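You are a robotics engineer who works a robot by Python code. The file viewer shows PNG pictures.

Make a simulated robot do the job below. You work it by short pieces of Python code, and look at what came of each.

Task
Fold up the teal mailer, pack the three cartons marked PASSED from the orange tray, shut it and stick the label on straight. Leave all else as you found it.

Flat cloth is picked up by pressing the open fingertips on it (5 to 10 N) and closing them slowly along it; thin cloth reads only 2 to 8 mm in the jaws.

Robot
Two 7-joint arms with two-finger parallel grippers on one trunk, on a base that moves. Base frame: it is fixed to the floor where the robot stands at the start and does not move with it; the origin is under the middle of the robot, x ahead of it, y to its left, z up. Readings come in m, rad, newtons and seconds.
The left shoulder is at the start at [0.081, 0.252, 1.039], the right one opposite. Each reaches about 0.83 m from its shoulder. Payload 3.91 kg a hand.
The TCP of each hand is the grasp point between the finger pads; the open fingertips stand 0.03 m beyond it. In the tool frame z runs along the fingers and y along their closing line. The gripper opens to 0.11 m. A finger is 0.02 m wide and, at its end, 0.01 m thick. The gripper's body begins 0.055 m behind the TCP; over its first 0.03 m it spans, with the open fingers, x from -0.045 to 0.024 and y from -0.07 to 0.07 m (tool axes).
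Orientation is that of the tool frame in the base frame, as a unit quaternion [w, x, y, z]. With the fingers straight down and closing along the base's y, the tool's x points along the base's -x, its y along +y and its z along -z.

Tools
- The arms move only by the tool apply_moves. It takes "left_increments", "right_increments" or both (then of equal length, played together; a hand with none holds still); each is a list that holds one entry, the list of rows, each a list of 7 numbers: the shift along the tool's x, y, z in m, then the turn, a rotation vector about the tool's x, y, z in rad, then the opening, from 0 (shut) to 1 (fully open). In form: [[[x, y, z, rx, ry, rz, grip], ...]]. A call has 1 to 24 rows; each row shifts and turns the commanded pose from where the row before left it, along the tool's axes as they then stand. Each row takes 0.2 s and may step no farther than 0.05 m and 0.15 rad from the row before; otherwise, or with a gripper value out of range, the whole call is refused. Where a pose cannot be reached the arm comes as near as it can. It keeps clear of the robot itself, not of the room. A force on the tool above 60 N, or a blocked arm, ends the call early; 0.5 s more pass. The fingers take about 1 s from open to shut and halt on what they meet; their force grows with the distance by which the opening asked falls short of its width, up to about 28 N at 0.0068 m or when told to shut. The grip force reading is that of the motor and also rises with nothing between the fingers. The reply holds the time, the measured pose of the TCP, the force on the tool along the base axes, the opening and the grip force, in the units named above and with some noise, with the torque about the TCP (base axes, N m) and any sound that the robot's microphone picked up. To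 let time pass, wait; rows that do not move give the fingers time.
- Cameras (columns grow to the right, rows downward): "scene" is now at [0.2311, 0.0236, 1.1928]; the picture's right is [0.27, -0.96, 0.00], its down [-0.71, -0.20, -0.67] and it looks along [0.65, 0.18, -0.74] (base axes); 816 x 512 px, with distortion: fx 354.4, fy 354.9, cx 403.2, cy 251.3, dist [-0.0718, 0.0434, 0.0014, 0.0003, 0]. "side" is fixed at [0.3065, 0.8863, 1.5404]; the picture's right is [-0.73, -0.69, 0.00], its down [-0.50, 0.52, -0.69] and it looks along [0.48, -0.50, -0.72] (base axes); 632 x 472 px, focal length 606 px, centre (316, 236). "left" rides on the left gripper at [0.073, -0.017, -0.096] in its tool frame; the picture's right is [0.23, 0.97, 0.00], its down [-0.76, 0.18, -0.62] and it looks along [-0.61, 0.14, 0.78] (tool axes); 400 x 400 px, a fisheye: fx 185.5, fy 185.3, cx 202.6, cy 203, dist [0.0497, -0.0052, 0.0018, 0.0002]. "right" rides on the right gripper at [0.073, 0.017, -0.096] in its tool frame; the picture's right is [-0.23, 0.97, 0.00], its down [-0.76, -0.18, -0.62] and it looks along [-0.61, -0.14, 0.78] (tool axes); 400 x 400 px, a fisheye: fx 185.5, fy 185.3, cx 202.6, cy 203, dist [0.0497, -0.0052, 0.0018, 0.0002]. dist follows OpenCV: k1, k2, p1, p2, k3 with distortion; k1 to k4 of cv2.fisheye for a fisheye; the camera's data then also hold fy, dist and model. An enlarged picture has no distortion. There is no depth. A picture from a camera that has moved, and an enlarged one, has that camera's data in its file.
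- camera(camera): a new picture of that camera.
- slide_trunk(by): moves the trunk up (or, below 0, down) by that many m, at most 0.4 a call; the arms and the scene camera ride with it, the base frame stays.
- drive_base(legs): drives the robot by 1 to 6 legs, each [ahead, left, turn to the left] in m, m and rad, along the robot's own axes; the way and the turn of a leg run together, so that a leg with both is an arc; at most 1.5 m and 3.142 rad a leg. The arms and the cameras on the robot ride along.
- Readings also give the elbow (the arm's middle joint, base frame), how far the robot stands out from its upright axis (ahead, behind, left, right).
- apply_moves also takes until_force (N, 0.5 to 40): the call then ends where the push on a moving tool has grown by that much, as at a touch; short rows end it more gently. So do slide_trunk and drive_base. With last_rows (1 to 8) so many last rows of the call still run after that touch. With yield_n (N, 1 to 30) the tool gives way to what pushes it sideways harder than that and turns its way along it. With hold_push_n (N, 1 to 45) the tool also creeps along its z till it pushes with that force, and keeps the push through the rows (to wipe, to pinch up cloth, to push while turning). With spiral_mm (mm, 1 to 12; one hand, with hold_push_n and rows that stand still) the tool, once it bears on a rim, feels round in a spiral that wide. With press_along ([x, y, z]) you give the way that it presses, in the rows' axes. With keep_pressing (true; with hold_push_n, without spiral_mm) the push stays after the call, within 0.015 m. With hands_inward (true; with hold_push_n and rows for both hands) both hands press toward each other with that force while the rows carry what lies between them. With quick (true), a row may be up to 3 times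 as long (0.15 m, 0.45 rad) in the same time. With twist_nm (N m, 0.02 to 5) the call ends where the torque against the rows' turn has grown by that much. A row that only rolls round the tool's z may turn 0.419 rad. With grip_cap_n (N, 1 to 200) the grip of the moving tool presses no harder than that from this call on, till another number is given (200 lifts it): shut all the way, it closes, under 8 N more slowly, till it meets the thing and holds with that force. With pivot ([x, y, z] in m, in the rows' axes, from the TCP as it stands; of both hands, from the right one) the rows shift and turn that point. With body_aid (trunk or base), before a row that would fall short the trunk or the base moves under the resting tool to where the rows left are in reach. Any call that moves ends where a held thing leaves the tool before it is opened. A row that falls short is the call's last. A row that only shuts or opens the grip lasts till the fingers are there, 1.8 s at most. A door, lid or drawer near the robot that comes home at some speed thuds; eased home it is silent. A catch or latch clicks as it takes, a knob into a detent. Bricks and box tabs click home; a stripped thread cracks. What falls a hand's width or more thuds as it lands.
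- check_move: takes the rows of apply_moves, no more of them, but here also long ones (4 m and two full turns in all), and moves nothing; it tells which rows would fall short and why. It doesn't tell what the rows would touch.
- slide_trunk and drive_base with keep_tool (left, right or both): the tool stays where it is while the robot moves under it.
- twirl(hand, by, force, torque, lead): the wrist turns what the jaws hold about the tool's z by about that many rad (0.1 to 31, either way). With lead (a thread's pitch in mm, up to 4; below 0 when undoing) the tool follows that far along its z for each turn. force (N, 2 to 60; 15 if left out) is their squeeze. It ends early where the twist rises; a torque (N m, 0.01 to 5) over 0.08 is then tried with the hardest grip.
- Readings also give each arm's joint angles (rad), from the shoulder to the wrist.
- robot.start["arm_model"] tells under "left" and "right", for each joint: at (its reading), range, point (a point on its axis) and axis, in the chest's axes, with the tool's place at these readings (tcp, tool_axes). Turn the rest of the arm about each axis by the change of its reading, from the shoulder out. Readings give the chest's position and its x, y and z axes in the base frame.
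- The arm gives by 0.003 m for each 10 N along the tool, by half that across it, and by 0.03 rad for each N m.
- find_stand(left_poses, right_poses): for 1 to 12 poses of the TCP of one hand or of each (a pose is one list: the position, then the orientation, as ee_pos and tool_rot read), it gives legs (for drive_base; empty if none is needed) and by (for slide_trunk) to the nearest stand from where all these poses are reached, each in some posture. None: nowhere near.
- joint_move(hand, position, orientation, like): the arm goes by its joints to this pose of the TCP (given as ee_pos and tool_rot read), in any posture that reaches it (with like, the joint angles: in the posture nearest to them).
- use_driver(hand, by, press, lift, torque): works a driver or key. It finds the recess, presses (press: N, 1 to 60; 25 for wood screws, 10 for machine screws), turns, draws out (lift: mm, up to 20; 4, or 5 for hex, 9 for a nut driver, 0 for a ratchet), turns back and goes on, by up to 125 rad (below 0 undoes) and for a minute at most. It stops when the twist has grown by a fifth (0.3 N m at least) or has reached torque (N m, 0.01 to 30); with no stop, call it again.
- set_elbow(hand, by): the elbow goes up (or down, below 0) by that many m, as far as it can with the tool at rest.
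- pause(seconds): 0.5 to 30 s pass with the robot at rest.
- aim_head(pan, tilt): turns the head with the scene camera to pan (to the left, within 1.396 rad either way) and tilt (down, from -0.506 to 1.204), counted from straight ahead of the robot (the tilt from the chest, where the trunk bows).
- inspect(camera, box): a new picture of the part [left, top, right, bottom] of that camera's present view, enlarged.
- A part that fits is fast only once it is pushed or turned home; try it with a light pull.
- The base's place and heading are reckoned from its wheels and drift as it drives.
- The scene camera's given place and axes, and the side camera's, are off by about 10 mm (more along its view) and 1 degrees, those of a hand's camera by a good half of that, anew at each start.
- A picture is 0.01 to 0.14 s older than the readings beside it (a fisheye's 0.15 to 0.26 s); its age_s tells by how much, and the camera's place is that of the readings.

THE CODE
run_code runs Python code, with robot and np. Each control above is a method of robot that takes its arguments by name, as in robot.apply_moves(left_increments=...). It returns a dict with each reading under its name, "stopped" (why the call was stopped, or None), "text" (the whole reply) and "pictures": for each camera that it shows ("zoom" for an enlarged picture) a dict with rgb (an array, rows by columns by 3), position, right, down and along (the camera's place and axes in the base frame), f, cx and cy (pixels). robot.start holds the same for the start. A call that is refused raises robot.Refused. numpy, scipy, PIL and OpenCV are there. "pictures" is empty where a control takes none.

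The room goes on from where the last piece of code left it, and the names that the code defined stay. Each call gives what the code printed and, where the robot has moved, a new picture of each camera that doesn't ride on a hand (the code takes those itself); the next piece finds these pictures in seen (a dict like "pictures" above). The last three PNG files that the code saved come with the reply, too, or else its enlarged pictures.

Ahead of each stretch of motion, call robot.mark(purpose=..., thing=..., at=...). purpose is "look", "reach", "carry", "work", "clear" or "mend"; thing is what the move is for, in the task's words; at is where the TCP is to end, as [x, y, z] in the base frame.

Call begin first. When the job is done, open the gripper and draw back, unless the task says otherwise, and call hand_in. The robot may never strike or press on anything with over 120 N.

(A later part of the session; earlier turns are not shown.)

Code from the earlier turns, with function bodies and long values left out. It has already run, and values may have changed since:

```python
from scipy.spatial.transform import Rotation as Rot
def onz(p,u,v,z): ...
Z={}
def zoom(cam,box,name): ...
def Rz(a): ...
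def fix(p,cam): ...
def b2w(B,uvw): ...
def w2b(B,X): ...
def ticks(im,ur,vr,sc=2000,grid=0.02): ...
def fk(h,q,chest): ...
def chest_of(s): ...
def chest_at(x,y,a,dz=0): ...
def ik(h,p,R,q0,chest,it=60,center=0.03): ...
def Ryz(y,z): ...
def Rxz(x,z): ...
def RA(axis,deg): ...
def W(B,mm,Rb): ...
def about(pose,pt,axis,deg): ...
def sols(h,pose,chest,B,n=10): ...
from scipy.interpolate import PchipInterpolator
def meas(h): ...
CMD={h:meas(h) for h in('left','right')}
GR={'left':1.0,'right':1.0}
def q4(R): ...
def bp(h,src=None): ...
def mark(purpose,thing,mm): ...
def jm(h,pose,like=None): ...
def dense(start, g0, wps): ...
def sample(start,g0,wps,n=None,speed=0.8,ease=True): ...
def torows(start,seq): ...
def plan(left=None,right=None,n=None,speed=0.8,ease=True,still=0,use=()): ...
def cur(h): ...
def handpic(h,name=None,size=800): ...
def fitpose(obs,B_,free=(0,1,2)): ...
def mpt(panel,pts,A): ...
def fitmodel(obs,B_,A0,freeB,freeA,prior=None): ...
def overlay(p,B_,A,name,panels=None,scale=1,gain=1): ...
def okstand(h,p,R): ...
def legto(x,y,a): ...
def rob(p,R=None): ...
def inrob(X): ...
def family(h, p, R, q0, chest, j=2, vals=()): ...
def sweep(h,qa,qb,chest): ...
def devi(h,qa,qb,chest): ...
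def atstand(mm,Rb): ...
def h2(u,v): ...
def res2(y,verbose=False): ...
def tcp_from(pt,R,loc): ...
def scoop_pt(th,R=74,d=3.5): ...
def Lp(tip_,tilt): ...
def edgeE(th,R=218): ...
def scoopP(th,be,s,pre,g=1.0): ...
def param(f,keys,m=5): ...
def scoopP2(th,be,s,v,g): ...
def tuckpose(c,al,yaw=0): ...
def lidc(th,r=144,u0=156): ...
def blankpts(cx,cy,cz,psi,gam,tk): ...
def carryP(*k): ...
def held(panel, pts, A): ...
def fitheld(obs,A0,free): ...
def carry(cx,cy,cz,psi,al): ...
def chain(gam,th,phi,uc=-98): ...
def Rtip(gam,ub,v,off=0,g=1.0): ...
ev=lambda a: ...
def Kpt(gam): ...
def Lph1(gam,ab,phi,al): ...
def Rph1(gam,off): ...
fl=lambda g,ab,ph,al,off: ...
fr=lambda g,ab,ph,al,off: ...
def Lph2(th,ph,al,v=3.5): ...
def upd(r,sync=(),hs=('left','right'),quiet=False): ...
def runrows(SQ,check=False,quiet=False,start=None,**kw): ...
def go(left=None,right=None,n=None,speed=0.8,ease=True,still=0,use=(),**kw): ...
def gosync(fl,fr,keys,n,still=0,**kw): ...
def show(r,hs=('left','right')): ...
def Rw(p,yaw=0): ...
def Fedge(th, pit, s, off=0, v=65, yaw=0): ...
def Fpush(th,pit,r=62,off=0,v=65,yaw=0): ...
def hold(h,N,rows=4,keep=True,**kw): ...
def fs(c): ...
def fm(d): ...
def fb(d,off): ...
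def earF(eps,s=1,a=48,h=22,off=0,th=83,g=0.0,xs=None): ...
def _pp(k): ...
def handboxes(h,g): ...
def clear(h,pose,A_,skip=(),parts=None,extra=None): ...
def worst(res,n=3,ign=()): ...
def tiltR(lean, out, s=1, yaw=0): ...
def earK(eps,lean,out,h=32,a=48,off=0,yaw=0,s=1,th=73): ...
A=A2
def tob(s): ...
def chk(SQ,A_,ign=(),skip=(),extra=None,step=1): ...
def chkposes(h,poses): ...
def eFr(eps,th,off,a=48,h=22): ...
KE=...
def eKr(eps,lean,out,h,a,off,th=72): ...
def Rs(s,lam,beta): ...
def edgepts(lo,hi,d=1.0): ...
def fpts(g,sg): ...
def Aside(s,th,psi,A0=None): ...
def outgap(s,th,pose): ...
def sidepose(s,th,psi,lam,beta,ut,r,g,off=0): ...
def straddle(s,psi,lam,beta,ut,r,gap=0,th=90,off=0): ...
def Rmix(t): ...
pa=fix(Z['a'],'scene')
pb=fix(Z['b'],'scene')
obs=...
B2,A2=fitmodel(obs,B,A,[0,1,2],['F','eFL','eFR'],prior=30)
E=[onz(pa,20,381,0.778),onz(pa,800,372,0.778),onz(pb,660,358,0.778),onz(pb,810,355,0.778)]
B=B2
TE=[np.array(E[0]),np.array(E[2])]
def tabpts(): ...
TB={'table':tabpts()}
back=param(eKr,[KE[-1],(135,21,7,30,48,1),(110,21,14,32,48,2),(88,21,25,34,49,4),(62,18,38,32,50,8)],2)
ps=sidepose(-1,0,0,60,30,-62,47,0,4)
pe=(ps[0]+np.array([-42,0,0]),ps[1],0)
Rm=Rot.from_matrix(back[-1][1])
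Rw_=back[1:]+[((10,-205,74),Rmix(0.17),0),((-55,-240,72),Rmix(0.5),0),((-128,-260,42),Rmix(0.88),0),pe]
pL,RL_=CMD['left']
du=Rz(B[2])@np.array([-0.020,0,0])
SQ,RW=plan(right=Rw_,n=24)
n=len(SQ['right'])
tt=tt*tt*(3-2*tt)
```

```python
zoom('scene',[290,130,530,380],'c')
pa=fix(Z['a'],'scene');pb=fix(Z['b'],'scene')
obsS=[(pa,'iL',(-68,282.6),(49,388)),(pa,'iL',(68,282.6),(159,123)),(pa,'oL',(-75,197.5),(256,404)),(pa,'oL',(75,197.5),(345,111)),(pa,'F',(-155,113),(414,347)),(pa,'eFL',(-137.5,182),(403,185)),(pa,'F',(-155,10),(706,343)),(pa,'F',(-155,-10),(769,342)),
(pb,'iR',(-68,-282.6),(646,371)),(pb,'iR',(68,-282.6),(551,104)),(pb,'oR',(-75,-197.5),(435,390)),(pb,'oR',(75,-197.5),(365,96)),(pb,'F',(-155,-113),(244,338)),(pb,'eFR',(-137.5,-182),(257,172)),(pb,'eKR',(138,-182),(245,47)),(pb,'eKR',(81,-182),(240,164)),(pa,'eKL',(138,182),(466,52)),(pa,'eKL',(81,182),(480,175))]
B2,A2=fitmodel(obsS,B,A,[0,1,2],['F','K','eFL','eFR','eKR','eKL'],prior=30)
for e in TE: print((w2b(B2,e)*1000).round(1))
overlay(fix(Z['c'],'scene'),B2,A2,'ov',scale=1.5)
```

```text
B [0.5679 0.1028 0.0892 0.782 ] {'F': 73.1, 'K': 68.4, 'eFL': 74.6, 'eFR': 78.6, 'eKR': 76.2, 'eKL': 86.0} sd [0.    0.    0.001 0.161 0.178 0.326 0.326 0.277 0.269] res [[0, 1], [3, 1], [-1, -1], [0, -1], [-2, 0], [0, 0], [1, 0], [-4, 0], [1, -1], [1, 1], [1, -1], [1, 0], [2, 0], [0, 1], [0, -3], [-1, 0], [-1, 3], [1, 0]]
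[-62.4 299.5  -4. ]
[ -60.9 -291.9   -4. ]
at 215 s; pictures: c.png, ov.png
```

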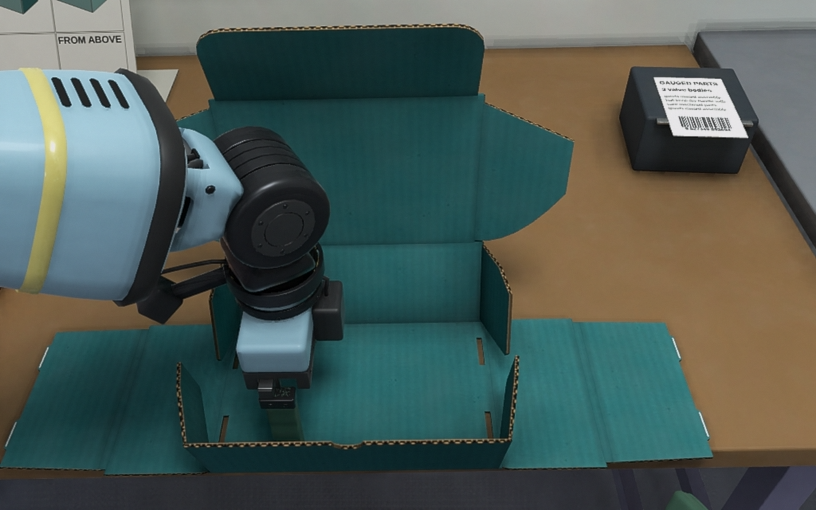

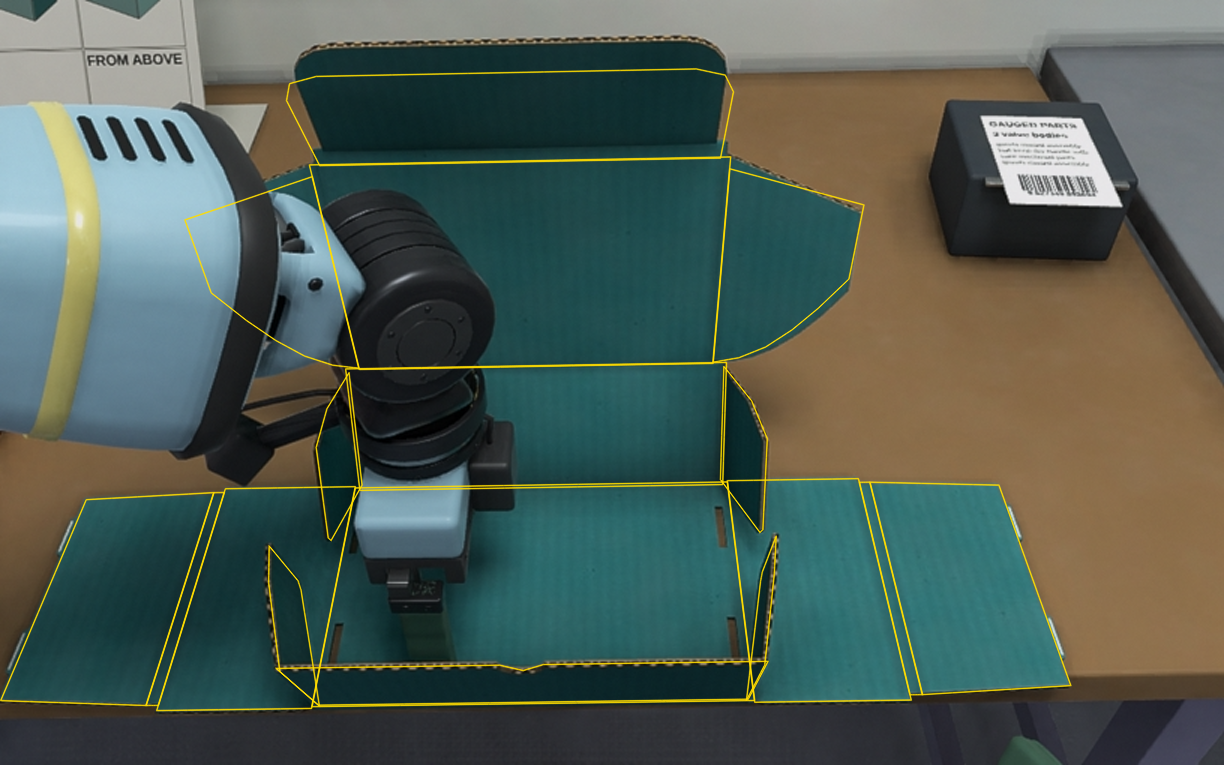

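```python
pc=fix(Z['c'],'scene')
obs=obsS+[(pc,'lid',(300,105),(210,100)),(pc,'lid',(300,-105),(484,94)),(pc,'dR',(268,-176.5),(573,141)),(pc,'tuck',(376,82),(218,31)),(pc,'tuck',(376,-82),(462,26)),(pc,'K',(156,-113),(483,241))]
B,A=fitmodel(obs,B2,A2,[0,1,2],['F','K','eFL','eFR','eKR','eKL','lid','tuck','dR'],prior=30)
def tabpts():
    a,b=TE;d=(b-a)/np.linalg.norm(b-a);n=np.array([-d[1],d[0],0]);n*=np.sign(n[0]);P=[]
    for t in np.arange(-0.3,0.72,0.004):
        for k in list(np.arange(0,0.04,0.004))+list(np.arange(0.04,0.26,0.015)): P.append(a+d*t+n*k)
        for z in np.arange(0.003,0.033,0.004): P.append(a+d*t-[0,0,z])
    P=np.array(P);return (P-[B[0],B[1],B[3]])@Rz(B[2])*1000
TB={'table':tabpts()}
def sidepose(s,th,psi,lam,beta,ut,r,g,off=0):
    S='L' if s>0 else 'R';Aq=Aside(s,th,psi);R=Rs(s,lam,beta);sg=-s
    P,Pn,Pr=mpt('i'+S,[(ut,s*(204+r),-3),(ut,s*(204+r),-4),(ut,s*(205+r),-3)],Aq);no=Pn-P;er=Pr-P
    p=P-R@np.array([0,sg*(55*g+5),30]);Q=(np.r_[fpts(g,sg),fpts(g,-sg)] if psi<20 else fpts(g,sg))@R.T+p
    rr=(Q-P)@er+r;m=(Q[:,0]>np.where(rr<-6.5,-75,-72+rr*0.051))&(rr<78.6)&(rr>(0 if psi>20 else -80))
    if not m.any(): m=Q[:,0]>Q[:,0].max()-1
    return (p+no*(off-((Q[m]-P)@no).min()),R,g)
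KS=[(0,0,60,30,-70,-17,0,5),(9,0,60,32,-69,-17,0,0),(24,0,58,42,-59,-6,0,0),(41,0,54,52,-47,18,0,0),(58,0,44,57,-32,38,0,0),(76,0,30,57,-18,48,0.1,0),(92,6,19,54,-10,52,0.3,0),(92,40,13,52,-6,52,0.6,0),(91,72,10,48,-4,50,0.74,0)]
fS=lambda *k:sidepose(-1,*k)
ip=PchipInterpolator(np.arange(len(KS)),np.array(KS,float))
for t in np.arange(0,len(KS)-0.9,0.5):
    k=ip(t);p=fS(*k);res=clear('right',p,Aside(-1,*k[:2]),extra=TB)
    print(k[:2].round(0),p[0].round(0),round(outgap(-1,k[0],p),1),worst(res,2),worst({a:b for a,b in res.items() if a[0][0] not in 'ios' or a[1][0]!='f'},3))
print(cur('right')[0],bp('right')[0])
```

```text
B [0.5679 0.1028 0.0891 0.782 ] {'F': 73.1, 'K': 68.4, 'eFL': 74.6, 'eFR': 78.6, 'eKR': 76.2, 'eKL': 86.0, 'lid': 16.3, 'tuck': 27.0, 'dR': 15.3} sd [0.    0.    0.001 0.16  0.177 0.324 0.325 0.274 0.266 0.451 0.896 1.446] res [[0, 1], [3, 1], [-1, -1], [0, -1], [-2, 0], [0, 0], [1, 0], [-4, 0], [1, -1], [1, 1], [1, -1], [1, 0], [2, 0], [0, 1], [0, -4], [-1, 0], [-1, 3], [1, 0], [0, -1], [1, 0], [1, 0], [-2, 0], [-1, 0], [1, 0]]
[0. 0.] [ -96. -199.  -13.] 9.4 [('table/f-', 2), ('table/f+', 2)] [('table/f-', 2), ('table/f+', 2), ('table/f+2', 24)]
[4. 0.] [ -96. -200.   -4.] 7.8 [('oR/f+', 2), ('table/f+', 2)] [('table/f+', 2), ('table/f-', 2), ('table/f-2', 24)]
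[9. 0.] [ -95. -201.    4.] 8.4 [('oR/f+', 0), ('table/f-', 1)] [('table/f-', 1), ('table/f+', 2), ('table/f-2', 24)]
[16.  0.] [ -91. -205.   14.] 13.3 [('oR/f+', 1), ('sR/f+', 1)] [('table/f-', 2), ('table/f+', 5), ('table/f-2', 23)]
[24.  0.] [ -84. -211.   28.] 17.4 [('iR/f+', 0), ('iR/f+2', 2)] [('table/f-', 6), ('table/f+', 13), ('table/f-2', 26)]
[32.  0.] [ -78. -219.   43.] 99 [('iR/f+2', 0), ('iR/f+', 5)] [('table/f-', 21), ('table/f+', 29), ('table/f-2', 32)]
[41.  0.] [ -71. -220.   67.] 99 [('iR/f+2', 0), ('iR/f+', 4)] [('iR/clamp+', 30), ('iR/body', 33), ('iR/clamp-', 35)]
[49.  0.] [ -63. -218.   89.] 99 [('iR/f+2', 1), ('iR/f+', 1)] [('iR/clamp+', 25), ('iR/body', 32), ('iR/clamp-', 34)]
[58.  0.] [ -53. -211.  108.] 99 [('iR/f+', 2), ('iR/f+2', 4)] [('iR/clamp+', 28), ('iR/body', 35), ('iR/clamp-', 39)]
[67.  0.] [ -43. -200.  124.] 99 [('iR/f+', 2), ('iR/f+2', 7)] [('iR/clamp+', 33), ('iR/body', 38), ('iR/clamp-', 46)]
[76.  0.] [ -33. -185.  134.] 99 [('iR/f+', 1), ('iR/f+2', 12)] [('iR/clamp+', 43), ('iR/body', 45), ('eFR/f-', 46)]
[86.  2.] [ -26. -163.  140.] 99 [('iR/f+', 2), ('iR/f+2', 15)] [('eFR/f-', 39), ('eFR/f+', 51), ('iR/clamp+', 54)]
[92.  6.] [ -20. -148.  138.] 99 [('iR/f+', 1), ('iR/f+2', 19)] [('eFR/f-', 30), ('eKR/f-', 47), ('eFR/f+', 53)]
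[92. 20.] [ -16. -138.  130.] 99 [('iR/f+', 1), ('sR/f-', 16)] [('eFR/f-', 20), ('eKR/f-', 37), ('eFR/f-2', 42)]
[92. 40.] [ -13. -125.  116.] 5.9 [('iR/f+', 0), ('oR/f-', 7)] [('eFR/f-', 9), ('eKR/f-', 25), ('eFR/f-2', 27)]
[92. 56.] [ -11. -119.  103.] 3.5 [('iR/f+', 1), ('oR/f-', 4)] [('eFR/f-', 6), ('eKR/f-', 17), ('eFR/f-2', 24)]
[91. 72.] [  -9. -117.   91.] 4.1 [('iR/f+', 1), ('oR/f-', 4)] [('eFR/f-', 7), ('eKR/f-', 13), ('eFR/f-2', 25)]
[-118.9375 -260.8571  -12.755 ] [-119.2185 -262.188   -10.2   ]
at 215 s; pictures: none, as the robot has not moved
```

```python
CMD['right']=meas('right')
KS=[(0,0,60,30,-71.5,-17,0,5),(9,0,60,32,-71,-17,0,0),(24,0,58,42,-62,-6,0,0),(41,0,54,52,-47,18,0,0),(58,0,44,57,-32,38,0,0),(76,0,30,57,-18,48,0.1,0),(92,6,19,54,-10,52,0.3,0),(92,40,13,52,-6,52,0.6,0),(91,72,10,48,-4,50,0.74,0)]
ip=PchipInterpolator(np.arange(len(KS)),np.array(KS,float))
p0=fS(*KS[0])
mark('reach','teal mailer: under the right side panel',p0[0])
r=go(right=[((-112,-215,-14),p0[1],0),p0],n=5)
mark('work','teal mailer: raise the right side wall',fS(*KS[4])[0])
SQ={'right':[W(B,*fS(*ip(t))[:2])+(0,) for t in [0.4,0.85,1.3,1.7,2.1,2.5,2.9,3.3,3.7,4.0]]}
r=runrows(SQ)
zoom('scene',[380,170,620,400],'b');overlay(fix(Z['b'],'scene'),B,Aside(-1,58,0),'ov')
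```

```text
rows 5 t 216.1 stopped: None
  right uvw [ -97.9 -196.2  -12.1] z [ 0.86  0.25 -0.43] y [-0.    0.87  0.5 ] F [-0.6  0.3  0.1] M [-0.03 -0.03  0.02] w 0.0 gf 21.7 q [ 0.25  0.32 -0.37  2.11 -0.08 -0.69  0.9 ]
rows 10 t 219.0 stopped: None
  right uvw [ -52.4 -211.3  108.6] z [ 0.7   0.6  -0.39] y [-0.    0.54  0.84] F [-0.1 -1.4  1. ] M [-0.   -0.02  0.02] w 0.0 gf 21.4 q [ 0.6   0.67 -0.33  2.16  0.83 -0.78  1.05]
at 219 s; pictures: scene, side, b.png, ov.png
```

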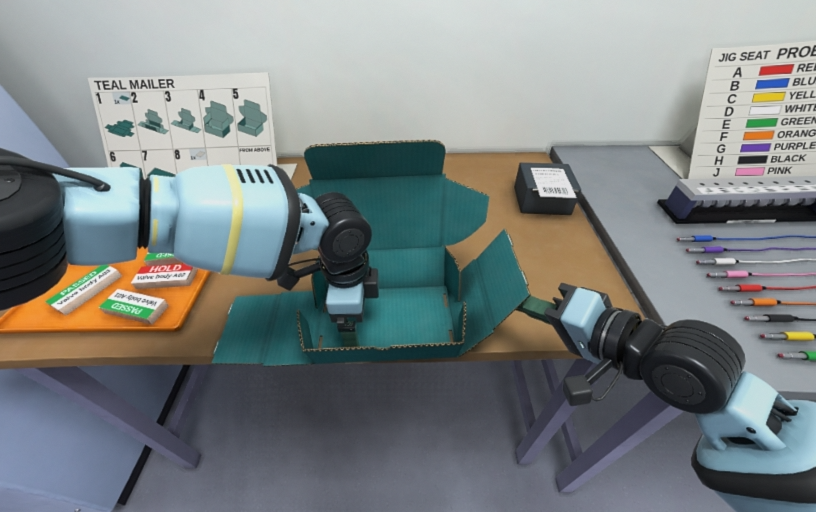

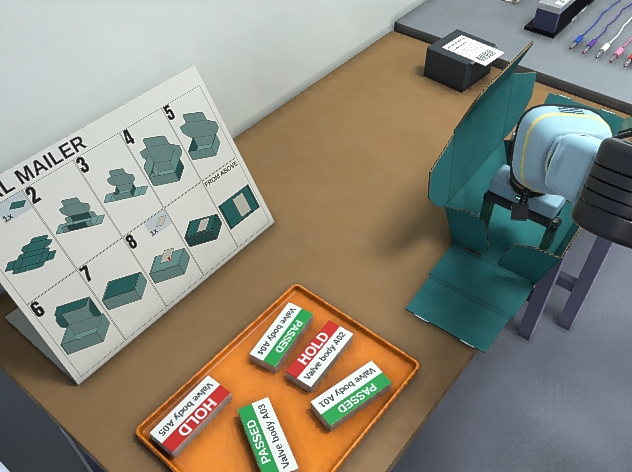

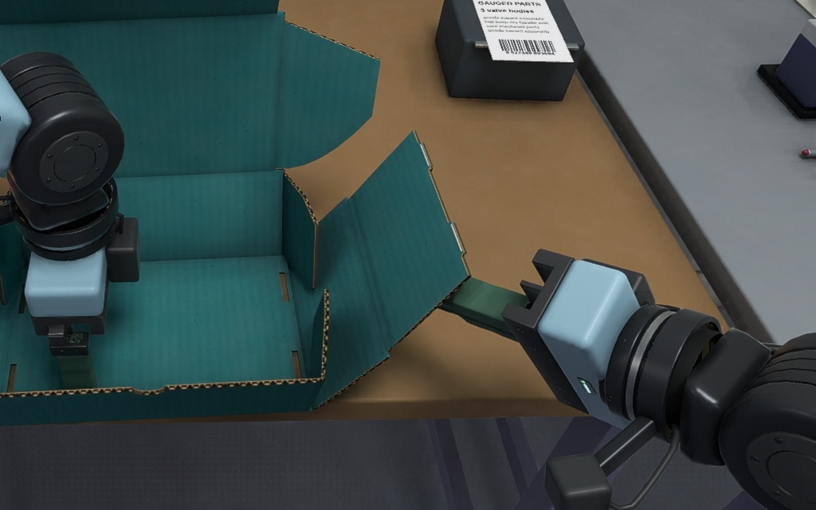

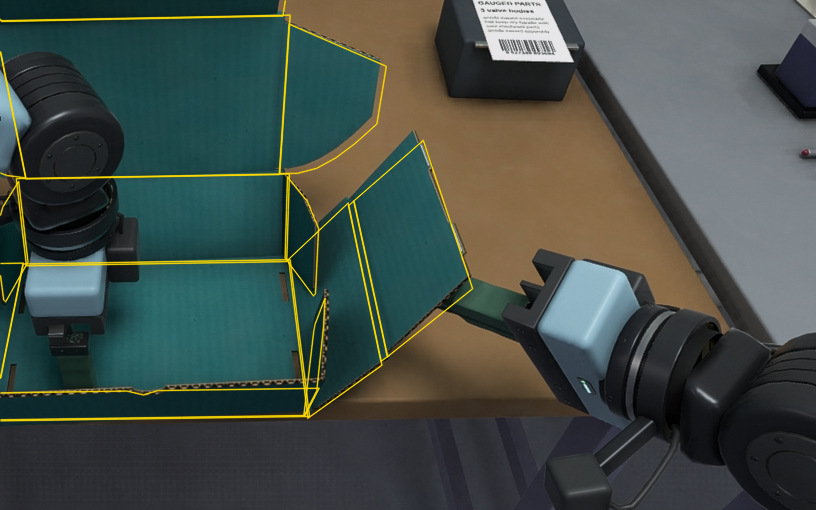

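```python
zoom('scene',[200,270,400,380],'a')
```

```text
at 219 s; pictures: a.png
```

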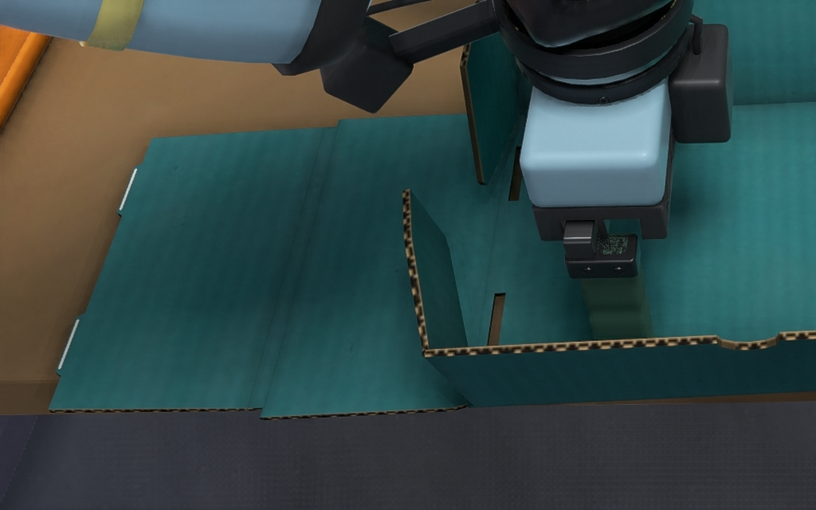

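```python
pa=fix(Z['a'],'scene');pb=fix(Z['b'],'scene')
obs=[(pa,'iL',(-68,282.6),(50,408)),(pa,'iL',(68,282.6),(151,139)),(pa,'oL',(-75,197.5),(262,417)),(pa,'oL',(75,197.5),(339,120)),(pa,'F',(-155,113),(427,353)),(pa,'eFL',(-137.5,182),(407,191)),(pa,'F',(-155,10),(716,340)),(pa,'F',(-155,-10),(779,336)),
(pa,'eKL',(138,182),(464,58)),(pa,'eKL',(81,182),(481,181)),
(pb,'iR',(-68,-282.6),(470,276)),(pb,'iR',(68,-282.6),(414,132)),(pb,'oR',(-75,-197.5),(389,357)),(pb,'oR',(75,-197.5),(348,198)),(pb,'F',(-155,-113),(323,380)),(pb,'eFR',(-137.5,-182),(326,292)),(pb,'eKR',(138,-182),(317,224)),(pb,'eKR',(81,-182),(315,288)),(pb,'K',(156,-113),(284,169)),(pb,'base',(39,-109.3),(284,287)),(pb,'dR',(268,-176.5),(380,60)),(pb,'lid',(300,-105),(284,12))]
A.update(oR=58,sR=0,iR=0)
B,A=fitmodel(obs,B,A,[0,1,2],['F','K','eFL','eFR','eKR','eKL','oR','iR','lid','dR'],prior=30)
overlay(pb,B,A,'ov');print(bp('left')[0],bp('right')[0])
```

```text
B [0.5693 0.1019 0.1251 0.782 ] {'F': 73.2, 'K': 68.2, 'eFL': 74.8, 'eFR': 78.6, 'eKR': 76.2, 'eKL': 86.1, 'oR': 55.3, 'iR': 7.9, 'lid': 16.8, 'dR': 14.8} sd [0.    0.    0.001 0.211 0.231 0.332 0.593 0.503 0.274 0.505 1.02  0.598 1.563] res [[0, 1], [2, 0], [-2, -1], [0, 0], [-4, 0], [0, 1], [4, -1], [-2, 0], [0, 2], [0, -1], [0, 0], [1, -1], [0, 0], [0, 0], [1, 0], [0, -1], [0, -2], [0, -1], [1, 0], [0, 0], [1, 0], [1, 0]]
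[-2.1862 51.3016 29.7   ] [ -61.2449 -208.2567  108.6   ]
at 219 s; pictures: ov.png
```

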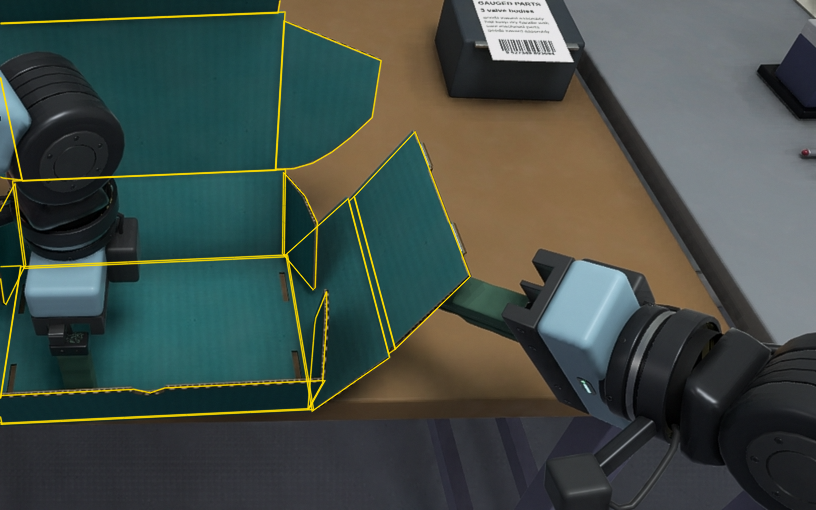

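```python
KS2=[(55.5,8,44,57,-41,39,0,0),(73,12,31,57,-39,43,0.08,0),(89,20,20,55,-38,47,0.3,0),(91,45,13,52,-37,50,0.62,0),(90.5,72,10,47,-36,50,0.69,0)]
ip=PchipInterpolator(np.arange(len(KS2)),np.array(KS2,float))
for t in np.arange(0,len(KS2)-0.9,0.5):
    k=ip(t);p=fS(*k);res=clear('right',p,Aside(-1,*k[:2]))
    print(k[:2].round(0),p[0].round(0),round(outgap(-1,k[0],p),1),worst(res,2),worst({a:b for a,b in res.items() if a[0][0] not in 'ios' or a[1][0]!='f'},3))
print(cur('right')[0])
SQ,RW=plan(right=param(fS,KS2,4),n=16,still=1);runrows(SQ,check=True)
```

```text
[56.  8.] [ -62. -212.  110.] 99 [('iR/f+', 1), ('iR/f+2', 5)] [('iR/clamp+', 38), ('iR/body', 44), ('iR/clamp-', 47)]
[64. 10.] [ -58. -197.  123.] 99 [('iR/f+', 0), ('iR/f-', 10)] [('iR/clamp+', 44), ('iR/body', 49), ('eFR/f+', 52)]
[73. 12.] [ -54. -180.  131.] 99 [('iR/f+', 2), ('iR/f-', 12)] [('eFR/f-', 42), ('eFR/f+', 44), ('iR/clamp+', 51)]
[83. 15.] [ -51. -158.  135.] 99 [('iR/f+', 0), ('iR/f-', 13)] [('eFR/f-', 28), ('eFR/f+', 41), ('eFR/f-2', 51)]
[89. 20.] [ -48. -142.  132.] 99 [('iR/f+', 1), ('iR/f-', 12)] [('eFR/f-', 18), ('eFR/f-2', 41), ('eFR/f+', 42)]
[90. 31.] [ -46. -134.  123.] 8.4 [('iR/f+', 0), ('oR/f-', 8)] [('eFR/f-', 10), ('eFR/f-2', 31), ('eFR/f+', 44)]
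[91. 45.] [ -44. -126.  111.] 6.0 [('iR/f+', 1), ('oR/f-', 7)] [('eFR/f-', 8), ('eFR/f-2', 27), ('F/f-', 44)]
[91. 58.] [ -42. -121.  103.] 3.7 [('iR/f+', 1), ('oR/f-', 4)] [('eFR/f-', 6), ('eFR/f-2', 25), ('F/f-', 41)]
[90. 72.] [ -41. -116.   94.] 2.1 [('iR/f+', 1), ('oR/f-', 3)] [('eFR/f-', 6), ('eFR/f-2', 23), ('F/f-', 39)]
[ -61.6564 -208.1912  108.2092]
rows 17 step 0.34 every row is in reach
at 219 s; pictures: scene, side
```

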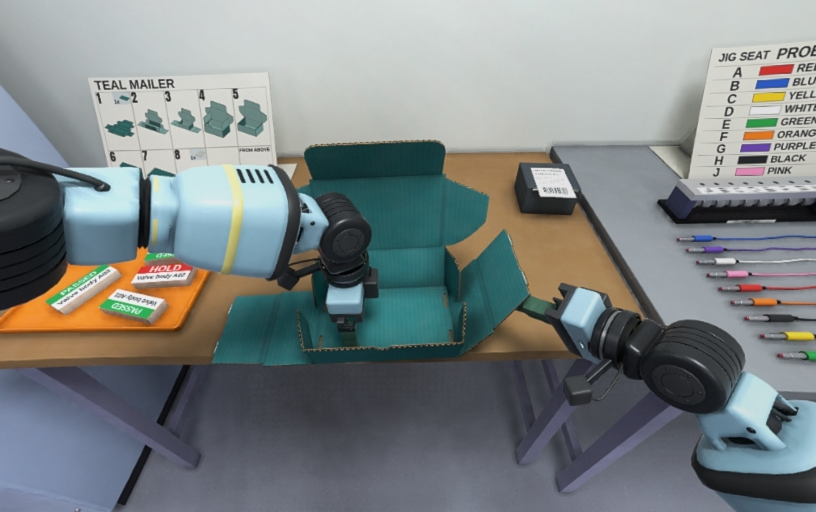

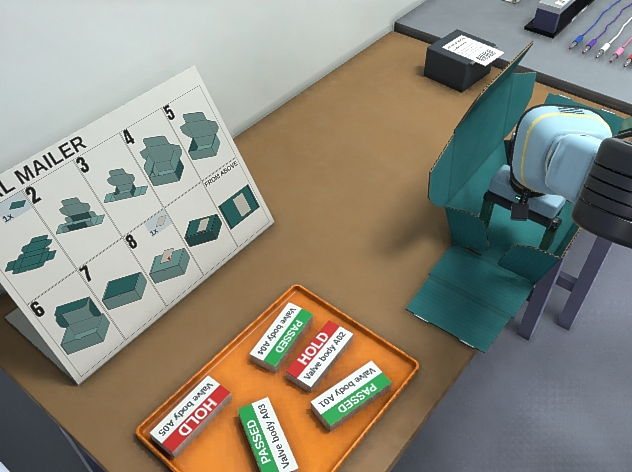

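```python
mark('work','teal mailer: stand the right side wall up and bend it over',fS(*KS2[-1])[0])
r=runrows(SQ)
zoom('scene',[290,170,530,400],'b');overlay(fix(Z['b'],'scene'),B,Aside(-1,90,72),'ov',scale=1.3);handpic('right')
```

```text
rows 17 t 222.9 stopped: None
  right uvw [ -41.4 -113.7   94.7] z [ 0.18  0.72 -0.67] y [-0.01  0.68  0.73] F [-0.2  0.2  3.6] M [ 0.15  0.02 -0.02] w 0.0754 gf 1.1 q [ 1.13  0.54 -0.69  1.78  1.32 -1.23  0.79]
at 223 s; pictures: scene, side, b.png, ov.png, right.png
```

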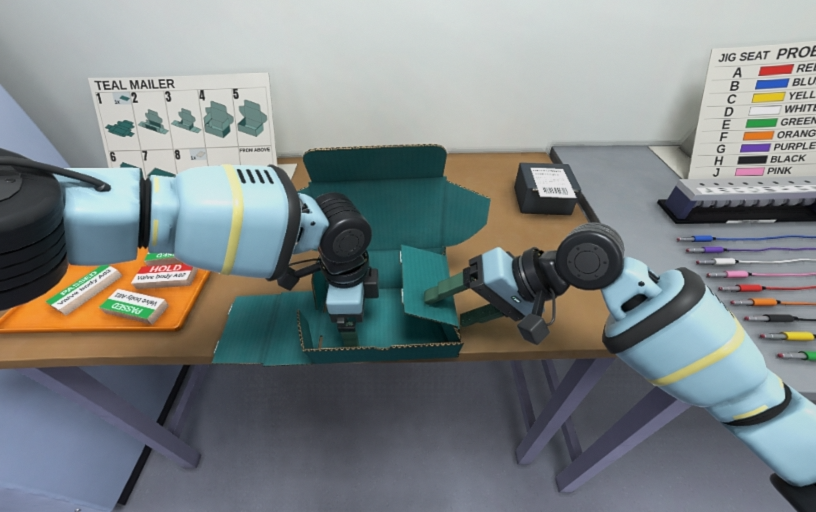

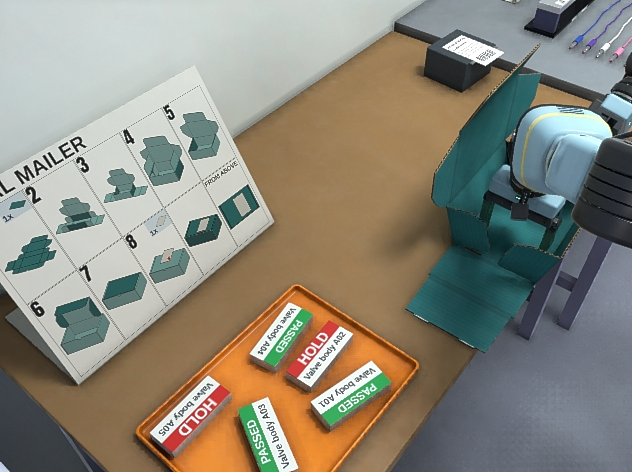

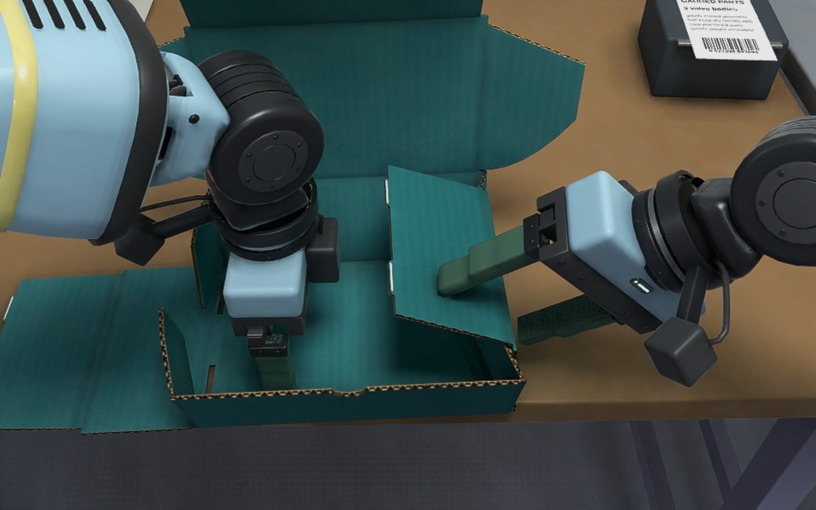

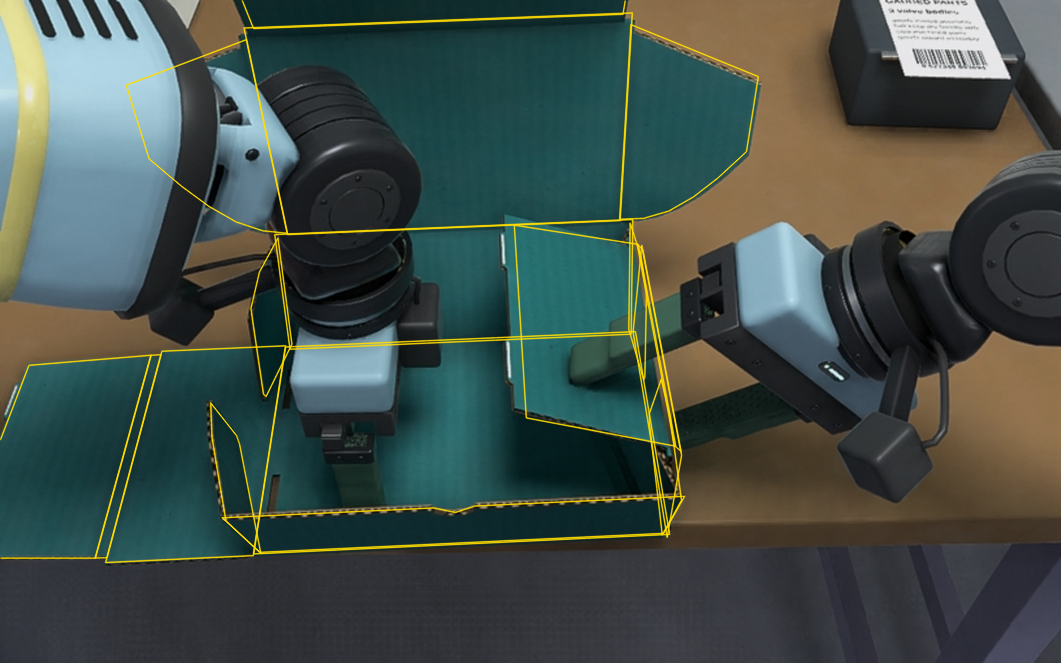

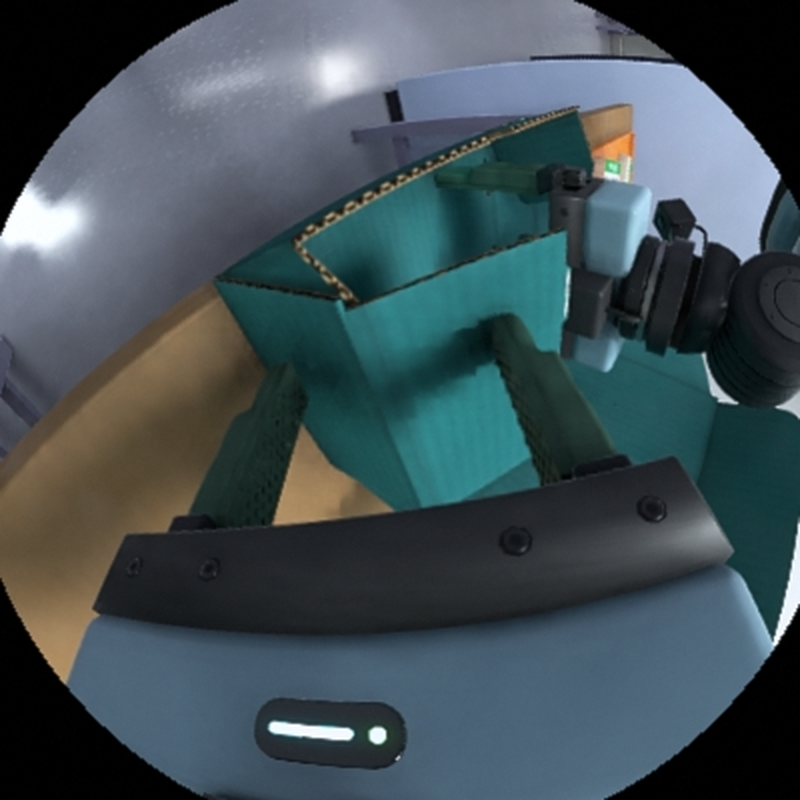

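```python
zoom('scene',[200,270,400,380],'a');zoom('scene',[385,225,505,365],'c');zoom('side',[400,170,600,370],'s')
```

```text
at 223 s; pictures: a.png, c.png, s.png
```

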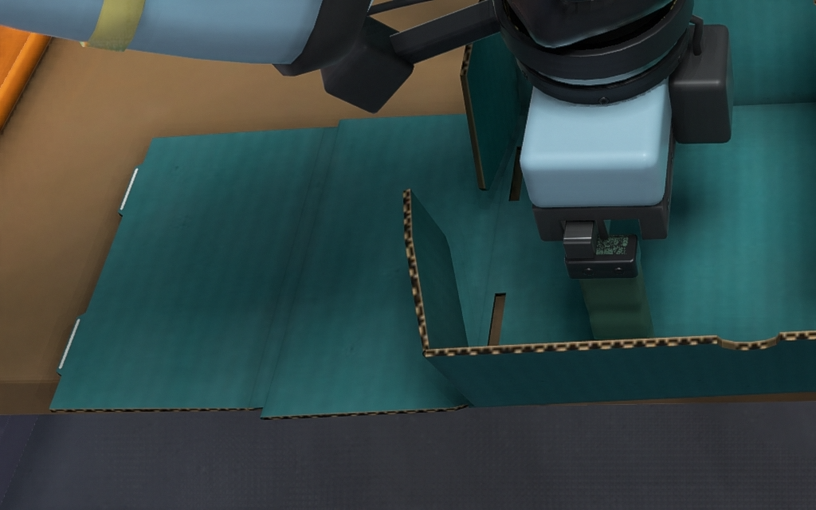

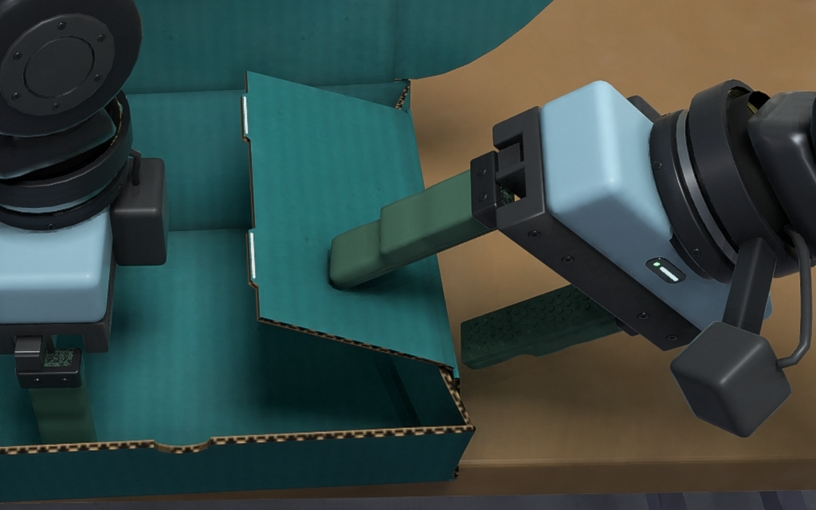

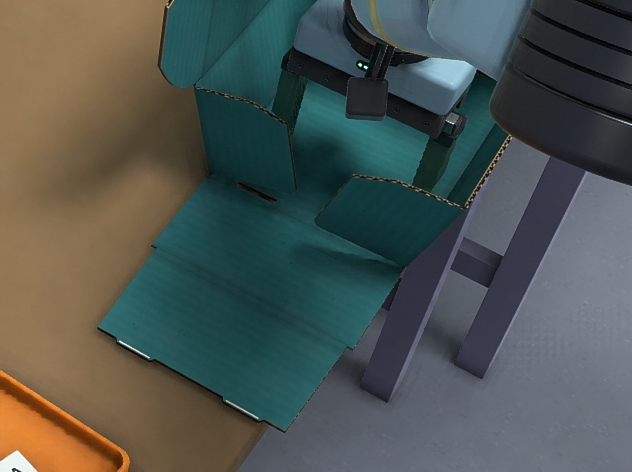

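```python
pa=fix(Z['a'],'scene');pc=fix(Z['c'],'scene');pb=fix(Z['b'],'scene')
obs=[(pa,'iL',(-68,282.6),(51,408)),(pa,'iL',(68,282.6),(152,139)),(pa,'oL',(-75,197.5),(262,417)),(pa,'oL',(75,197.5),(339,120)),(pa,'F',(-155,113),(427,353)),(pa,'eFL',(-137.5,182),(407,191)),(pa,'F',(-155,10),(716,340)),
(pa,'eKL',(138,182),(464,73)),(pa,'eKL',(81,182),(482,188)),
(pc,'iR',(68,-282.6,-3),(249,72)),(pc,'iR',(-68,-282.6,-3),(260,319)),(pc,'iR',(72,-204,-3),(409,112)),(pc,'iR',(-72,-204,-3),(453,367)),(pc,'F',(-155,-113),(472,429)),(pc,'K',(156,-113),(407,81)),(pb,'lid',(300,-105),(487,17)),(pb,'dR',(268,-176.5),(585,65))]
A.update(oR=92,sR=34,iR=34,eFR=92,eKR=92)
B,A=fitmodel(obs,B,A,[0,1,2],['F','K','eFL','eKL','oR','iR','sR','lid','dR'],prior=10)
overlay(pc,B,A,'ov')
cF=lambda th,e:mpt('eFL',[(-150,158,-1.5)],dict(A,F=th,eFL=e))[0]
cK=lambda th,e:mpt('eKL',[(150,158,-1.5)],dict(A,K=th,eKL=e))[0]
for th in(70,74,78,82,85,87,90): print(th,cF(th,A['eFL']).round(1),cK(th,A['eKL']).round(1))
print(bp('left')[0],cur('left')[0],bp('left')[1].round(3))
```

```text
B [0.5685 0.1021 0.1223 0.782 ] {'F': 73.6, 'K': 71.1, 'eFL': 74.9, 'eKL': 86.3, 'oR': 93.9, 'iR': 21.8, 'sR': 42.4, 'lid': 16.6, 'dR': 13.8} sd [0.    0.    0.001 0.222 0.245 0.332 0.273 0.358 5.333 5.508 0.566 1.382] res [[-2, 1], [1, 0], [-3, -1], [0, 0], [-5, -1], [0, 1], [2, -1], [0, -1], [0, 0], [2, 2], [4, 1], [-4, -4], [-3, -2], [2, 0], [4, 1], [1, -1], [1, 0]]
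70 [-59.2 124.9  84.9] [ 57.8 116.   85.4]
74 [-53.2 124.9  83.6] [ 51.8 116.   84. ]
78 [-47.3 124.9  82. ] [ 45.9 116.   82.3]
82 [-41.6 124.9  79.9] [ 40.1 116.   80.1]
85 [-37.4 124.9  78.1] [ 35.9 116.   78.2]
87 [-34.6 124.9  76.8] [ 33.1 116.   76.8]
90 [-30.6 124.9  74.6] [ 29.1 116.   74.6]
[-1.839  50.9863 29.7   ] [-6.1378 52.4637 22.0526] [[ 0.03   1.     0.   ]
 [ 1.    -0.03   0.003]
 [ 0.003  0.    -1.   ]]
at 223 s; pictures: ov.png
```

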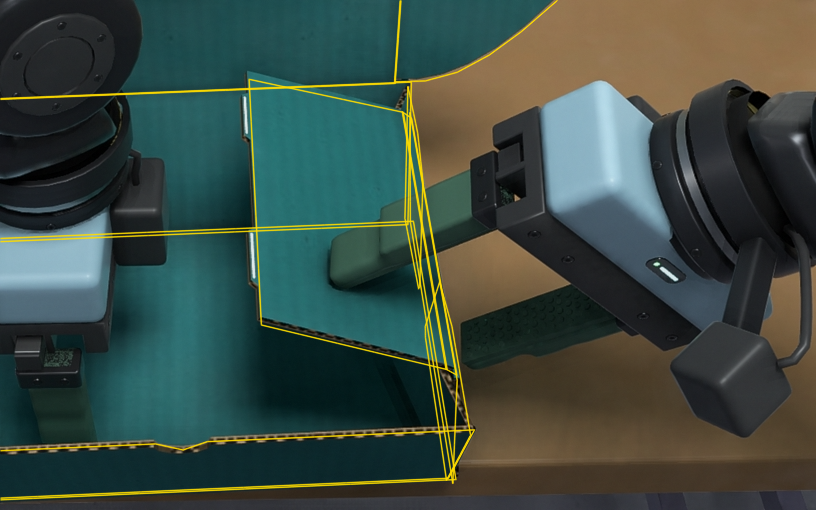

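```python
fP=lambda psi,lam,beta,ut,r,gap,th:straddle(-1,psi,lam,beta,ut,r,gap,th)
KP=[(70,10,47,-36,50,3,92),(90,10,43,-36,51,1,91.5),(112,8,33,-36,53,0,91)]
for k in KP: p=fP(*k);print(k,p[0].round(1),round(p[2]*110,1))
print(cur('right')[0],bp('right')[0])
mark('work','teal mailer: fold the right inner wall down over the ears',fP(*KP[-1])[0])
r=go(right=param(fP,KP,3)[1:],n=9,still=2,grip_cap_n=12,use=('right',))
zoom('scene',[200,270,400,380],'a');zoom('scene',[385,225,505,365],'c');handpic('right')
```

```text
(70, 10, 47, -36, 50, 3, 92) [ -41.2 -115.2   93.8] 78.4
(90, 10, 43, -36, 51, 1, 91.5) [ -41.2 -110.4   81. ] 78.3
(112, 8, 33, -36, 53, 0, 91) [ -40.2 -106.1   73. ] 66.6
[ -40.1883 -116.7614   94.4103] [ -40.3732 -114.1461   94.7   ]
rows 11 t 225.2 stopped: None
  right uvw [ -39.4 -108.    89.9] z [ 0.14  0.58 -0.8 ] y [-0.01  0.81  0.58] F [-1.2 -1.5 29.5] M [1.34 0.17 0.03] w 0.0692 gf 6.4 q [ 1.23  0.49 -0.79  1.76  1.21 -1.37  0.88]
at 227 s; pictures: scene, side, a.png, c.png, right.png
```

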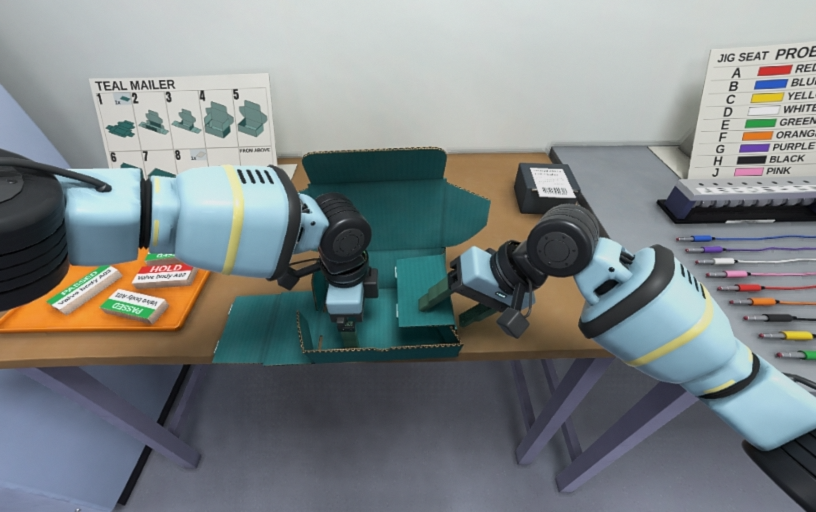

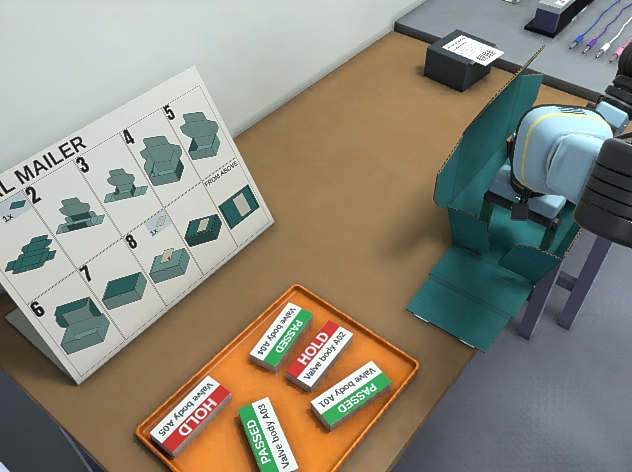

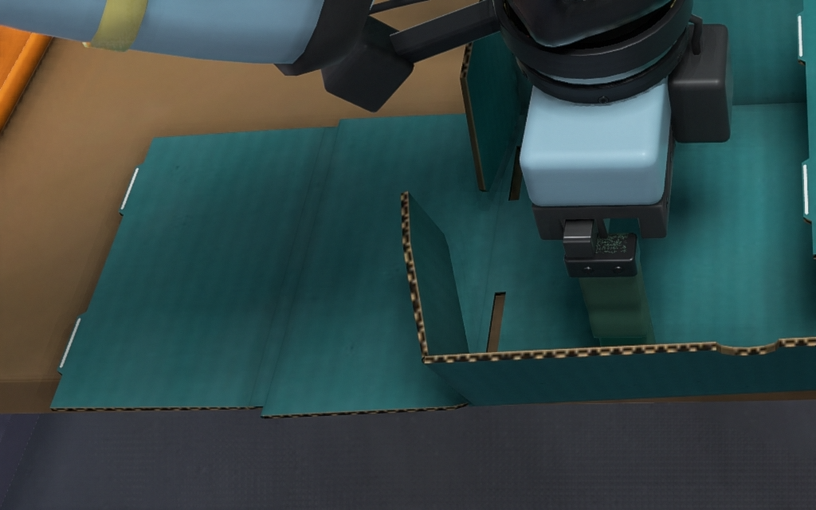

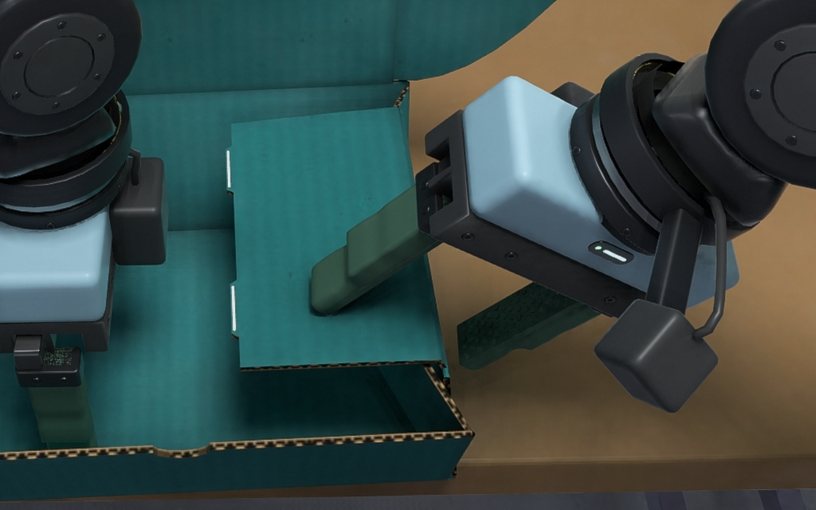

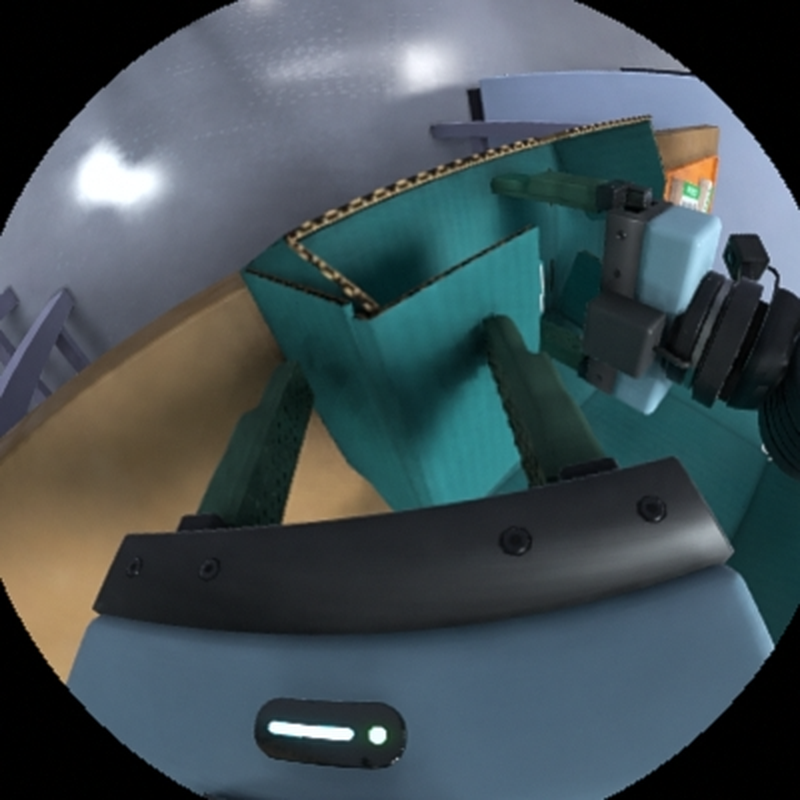

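```python
pB=fP(64,10,48,-36,50,3,91.5)
mark('mend','teal mailer: ease the right inner wall off the ears',pB[0])
r=go(right=[fP(90,10,43,-36,51,1,91.5),pB],n=6,still=1)
zoom('scene',[200,270,400,380],'a');zoom('scene',[385,225,505,365],'c');handpic('right')
```

```text
rows 7 t 228.6 stopped: None
  right uvw [ -40.6 -117.8   99.8] z [ 0.17  0.73 -0.66] y [-0.    0.67  0.74] F [ 0.9 -0.7  1.1] M [-0.01  0.02 -0.01] w 0.0749 gf 0.0 q [ 1.13  0.54 -0.68  1.78  1.33 -1.24  0.8 ]
at 229 s; pictures: scene, side, a.png, c.png, right.png
```

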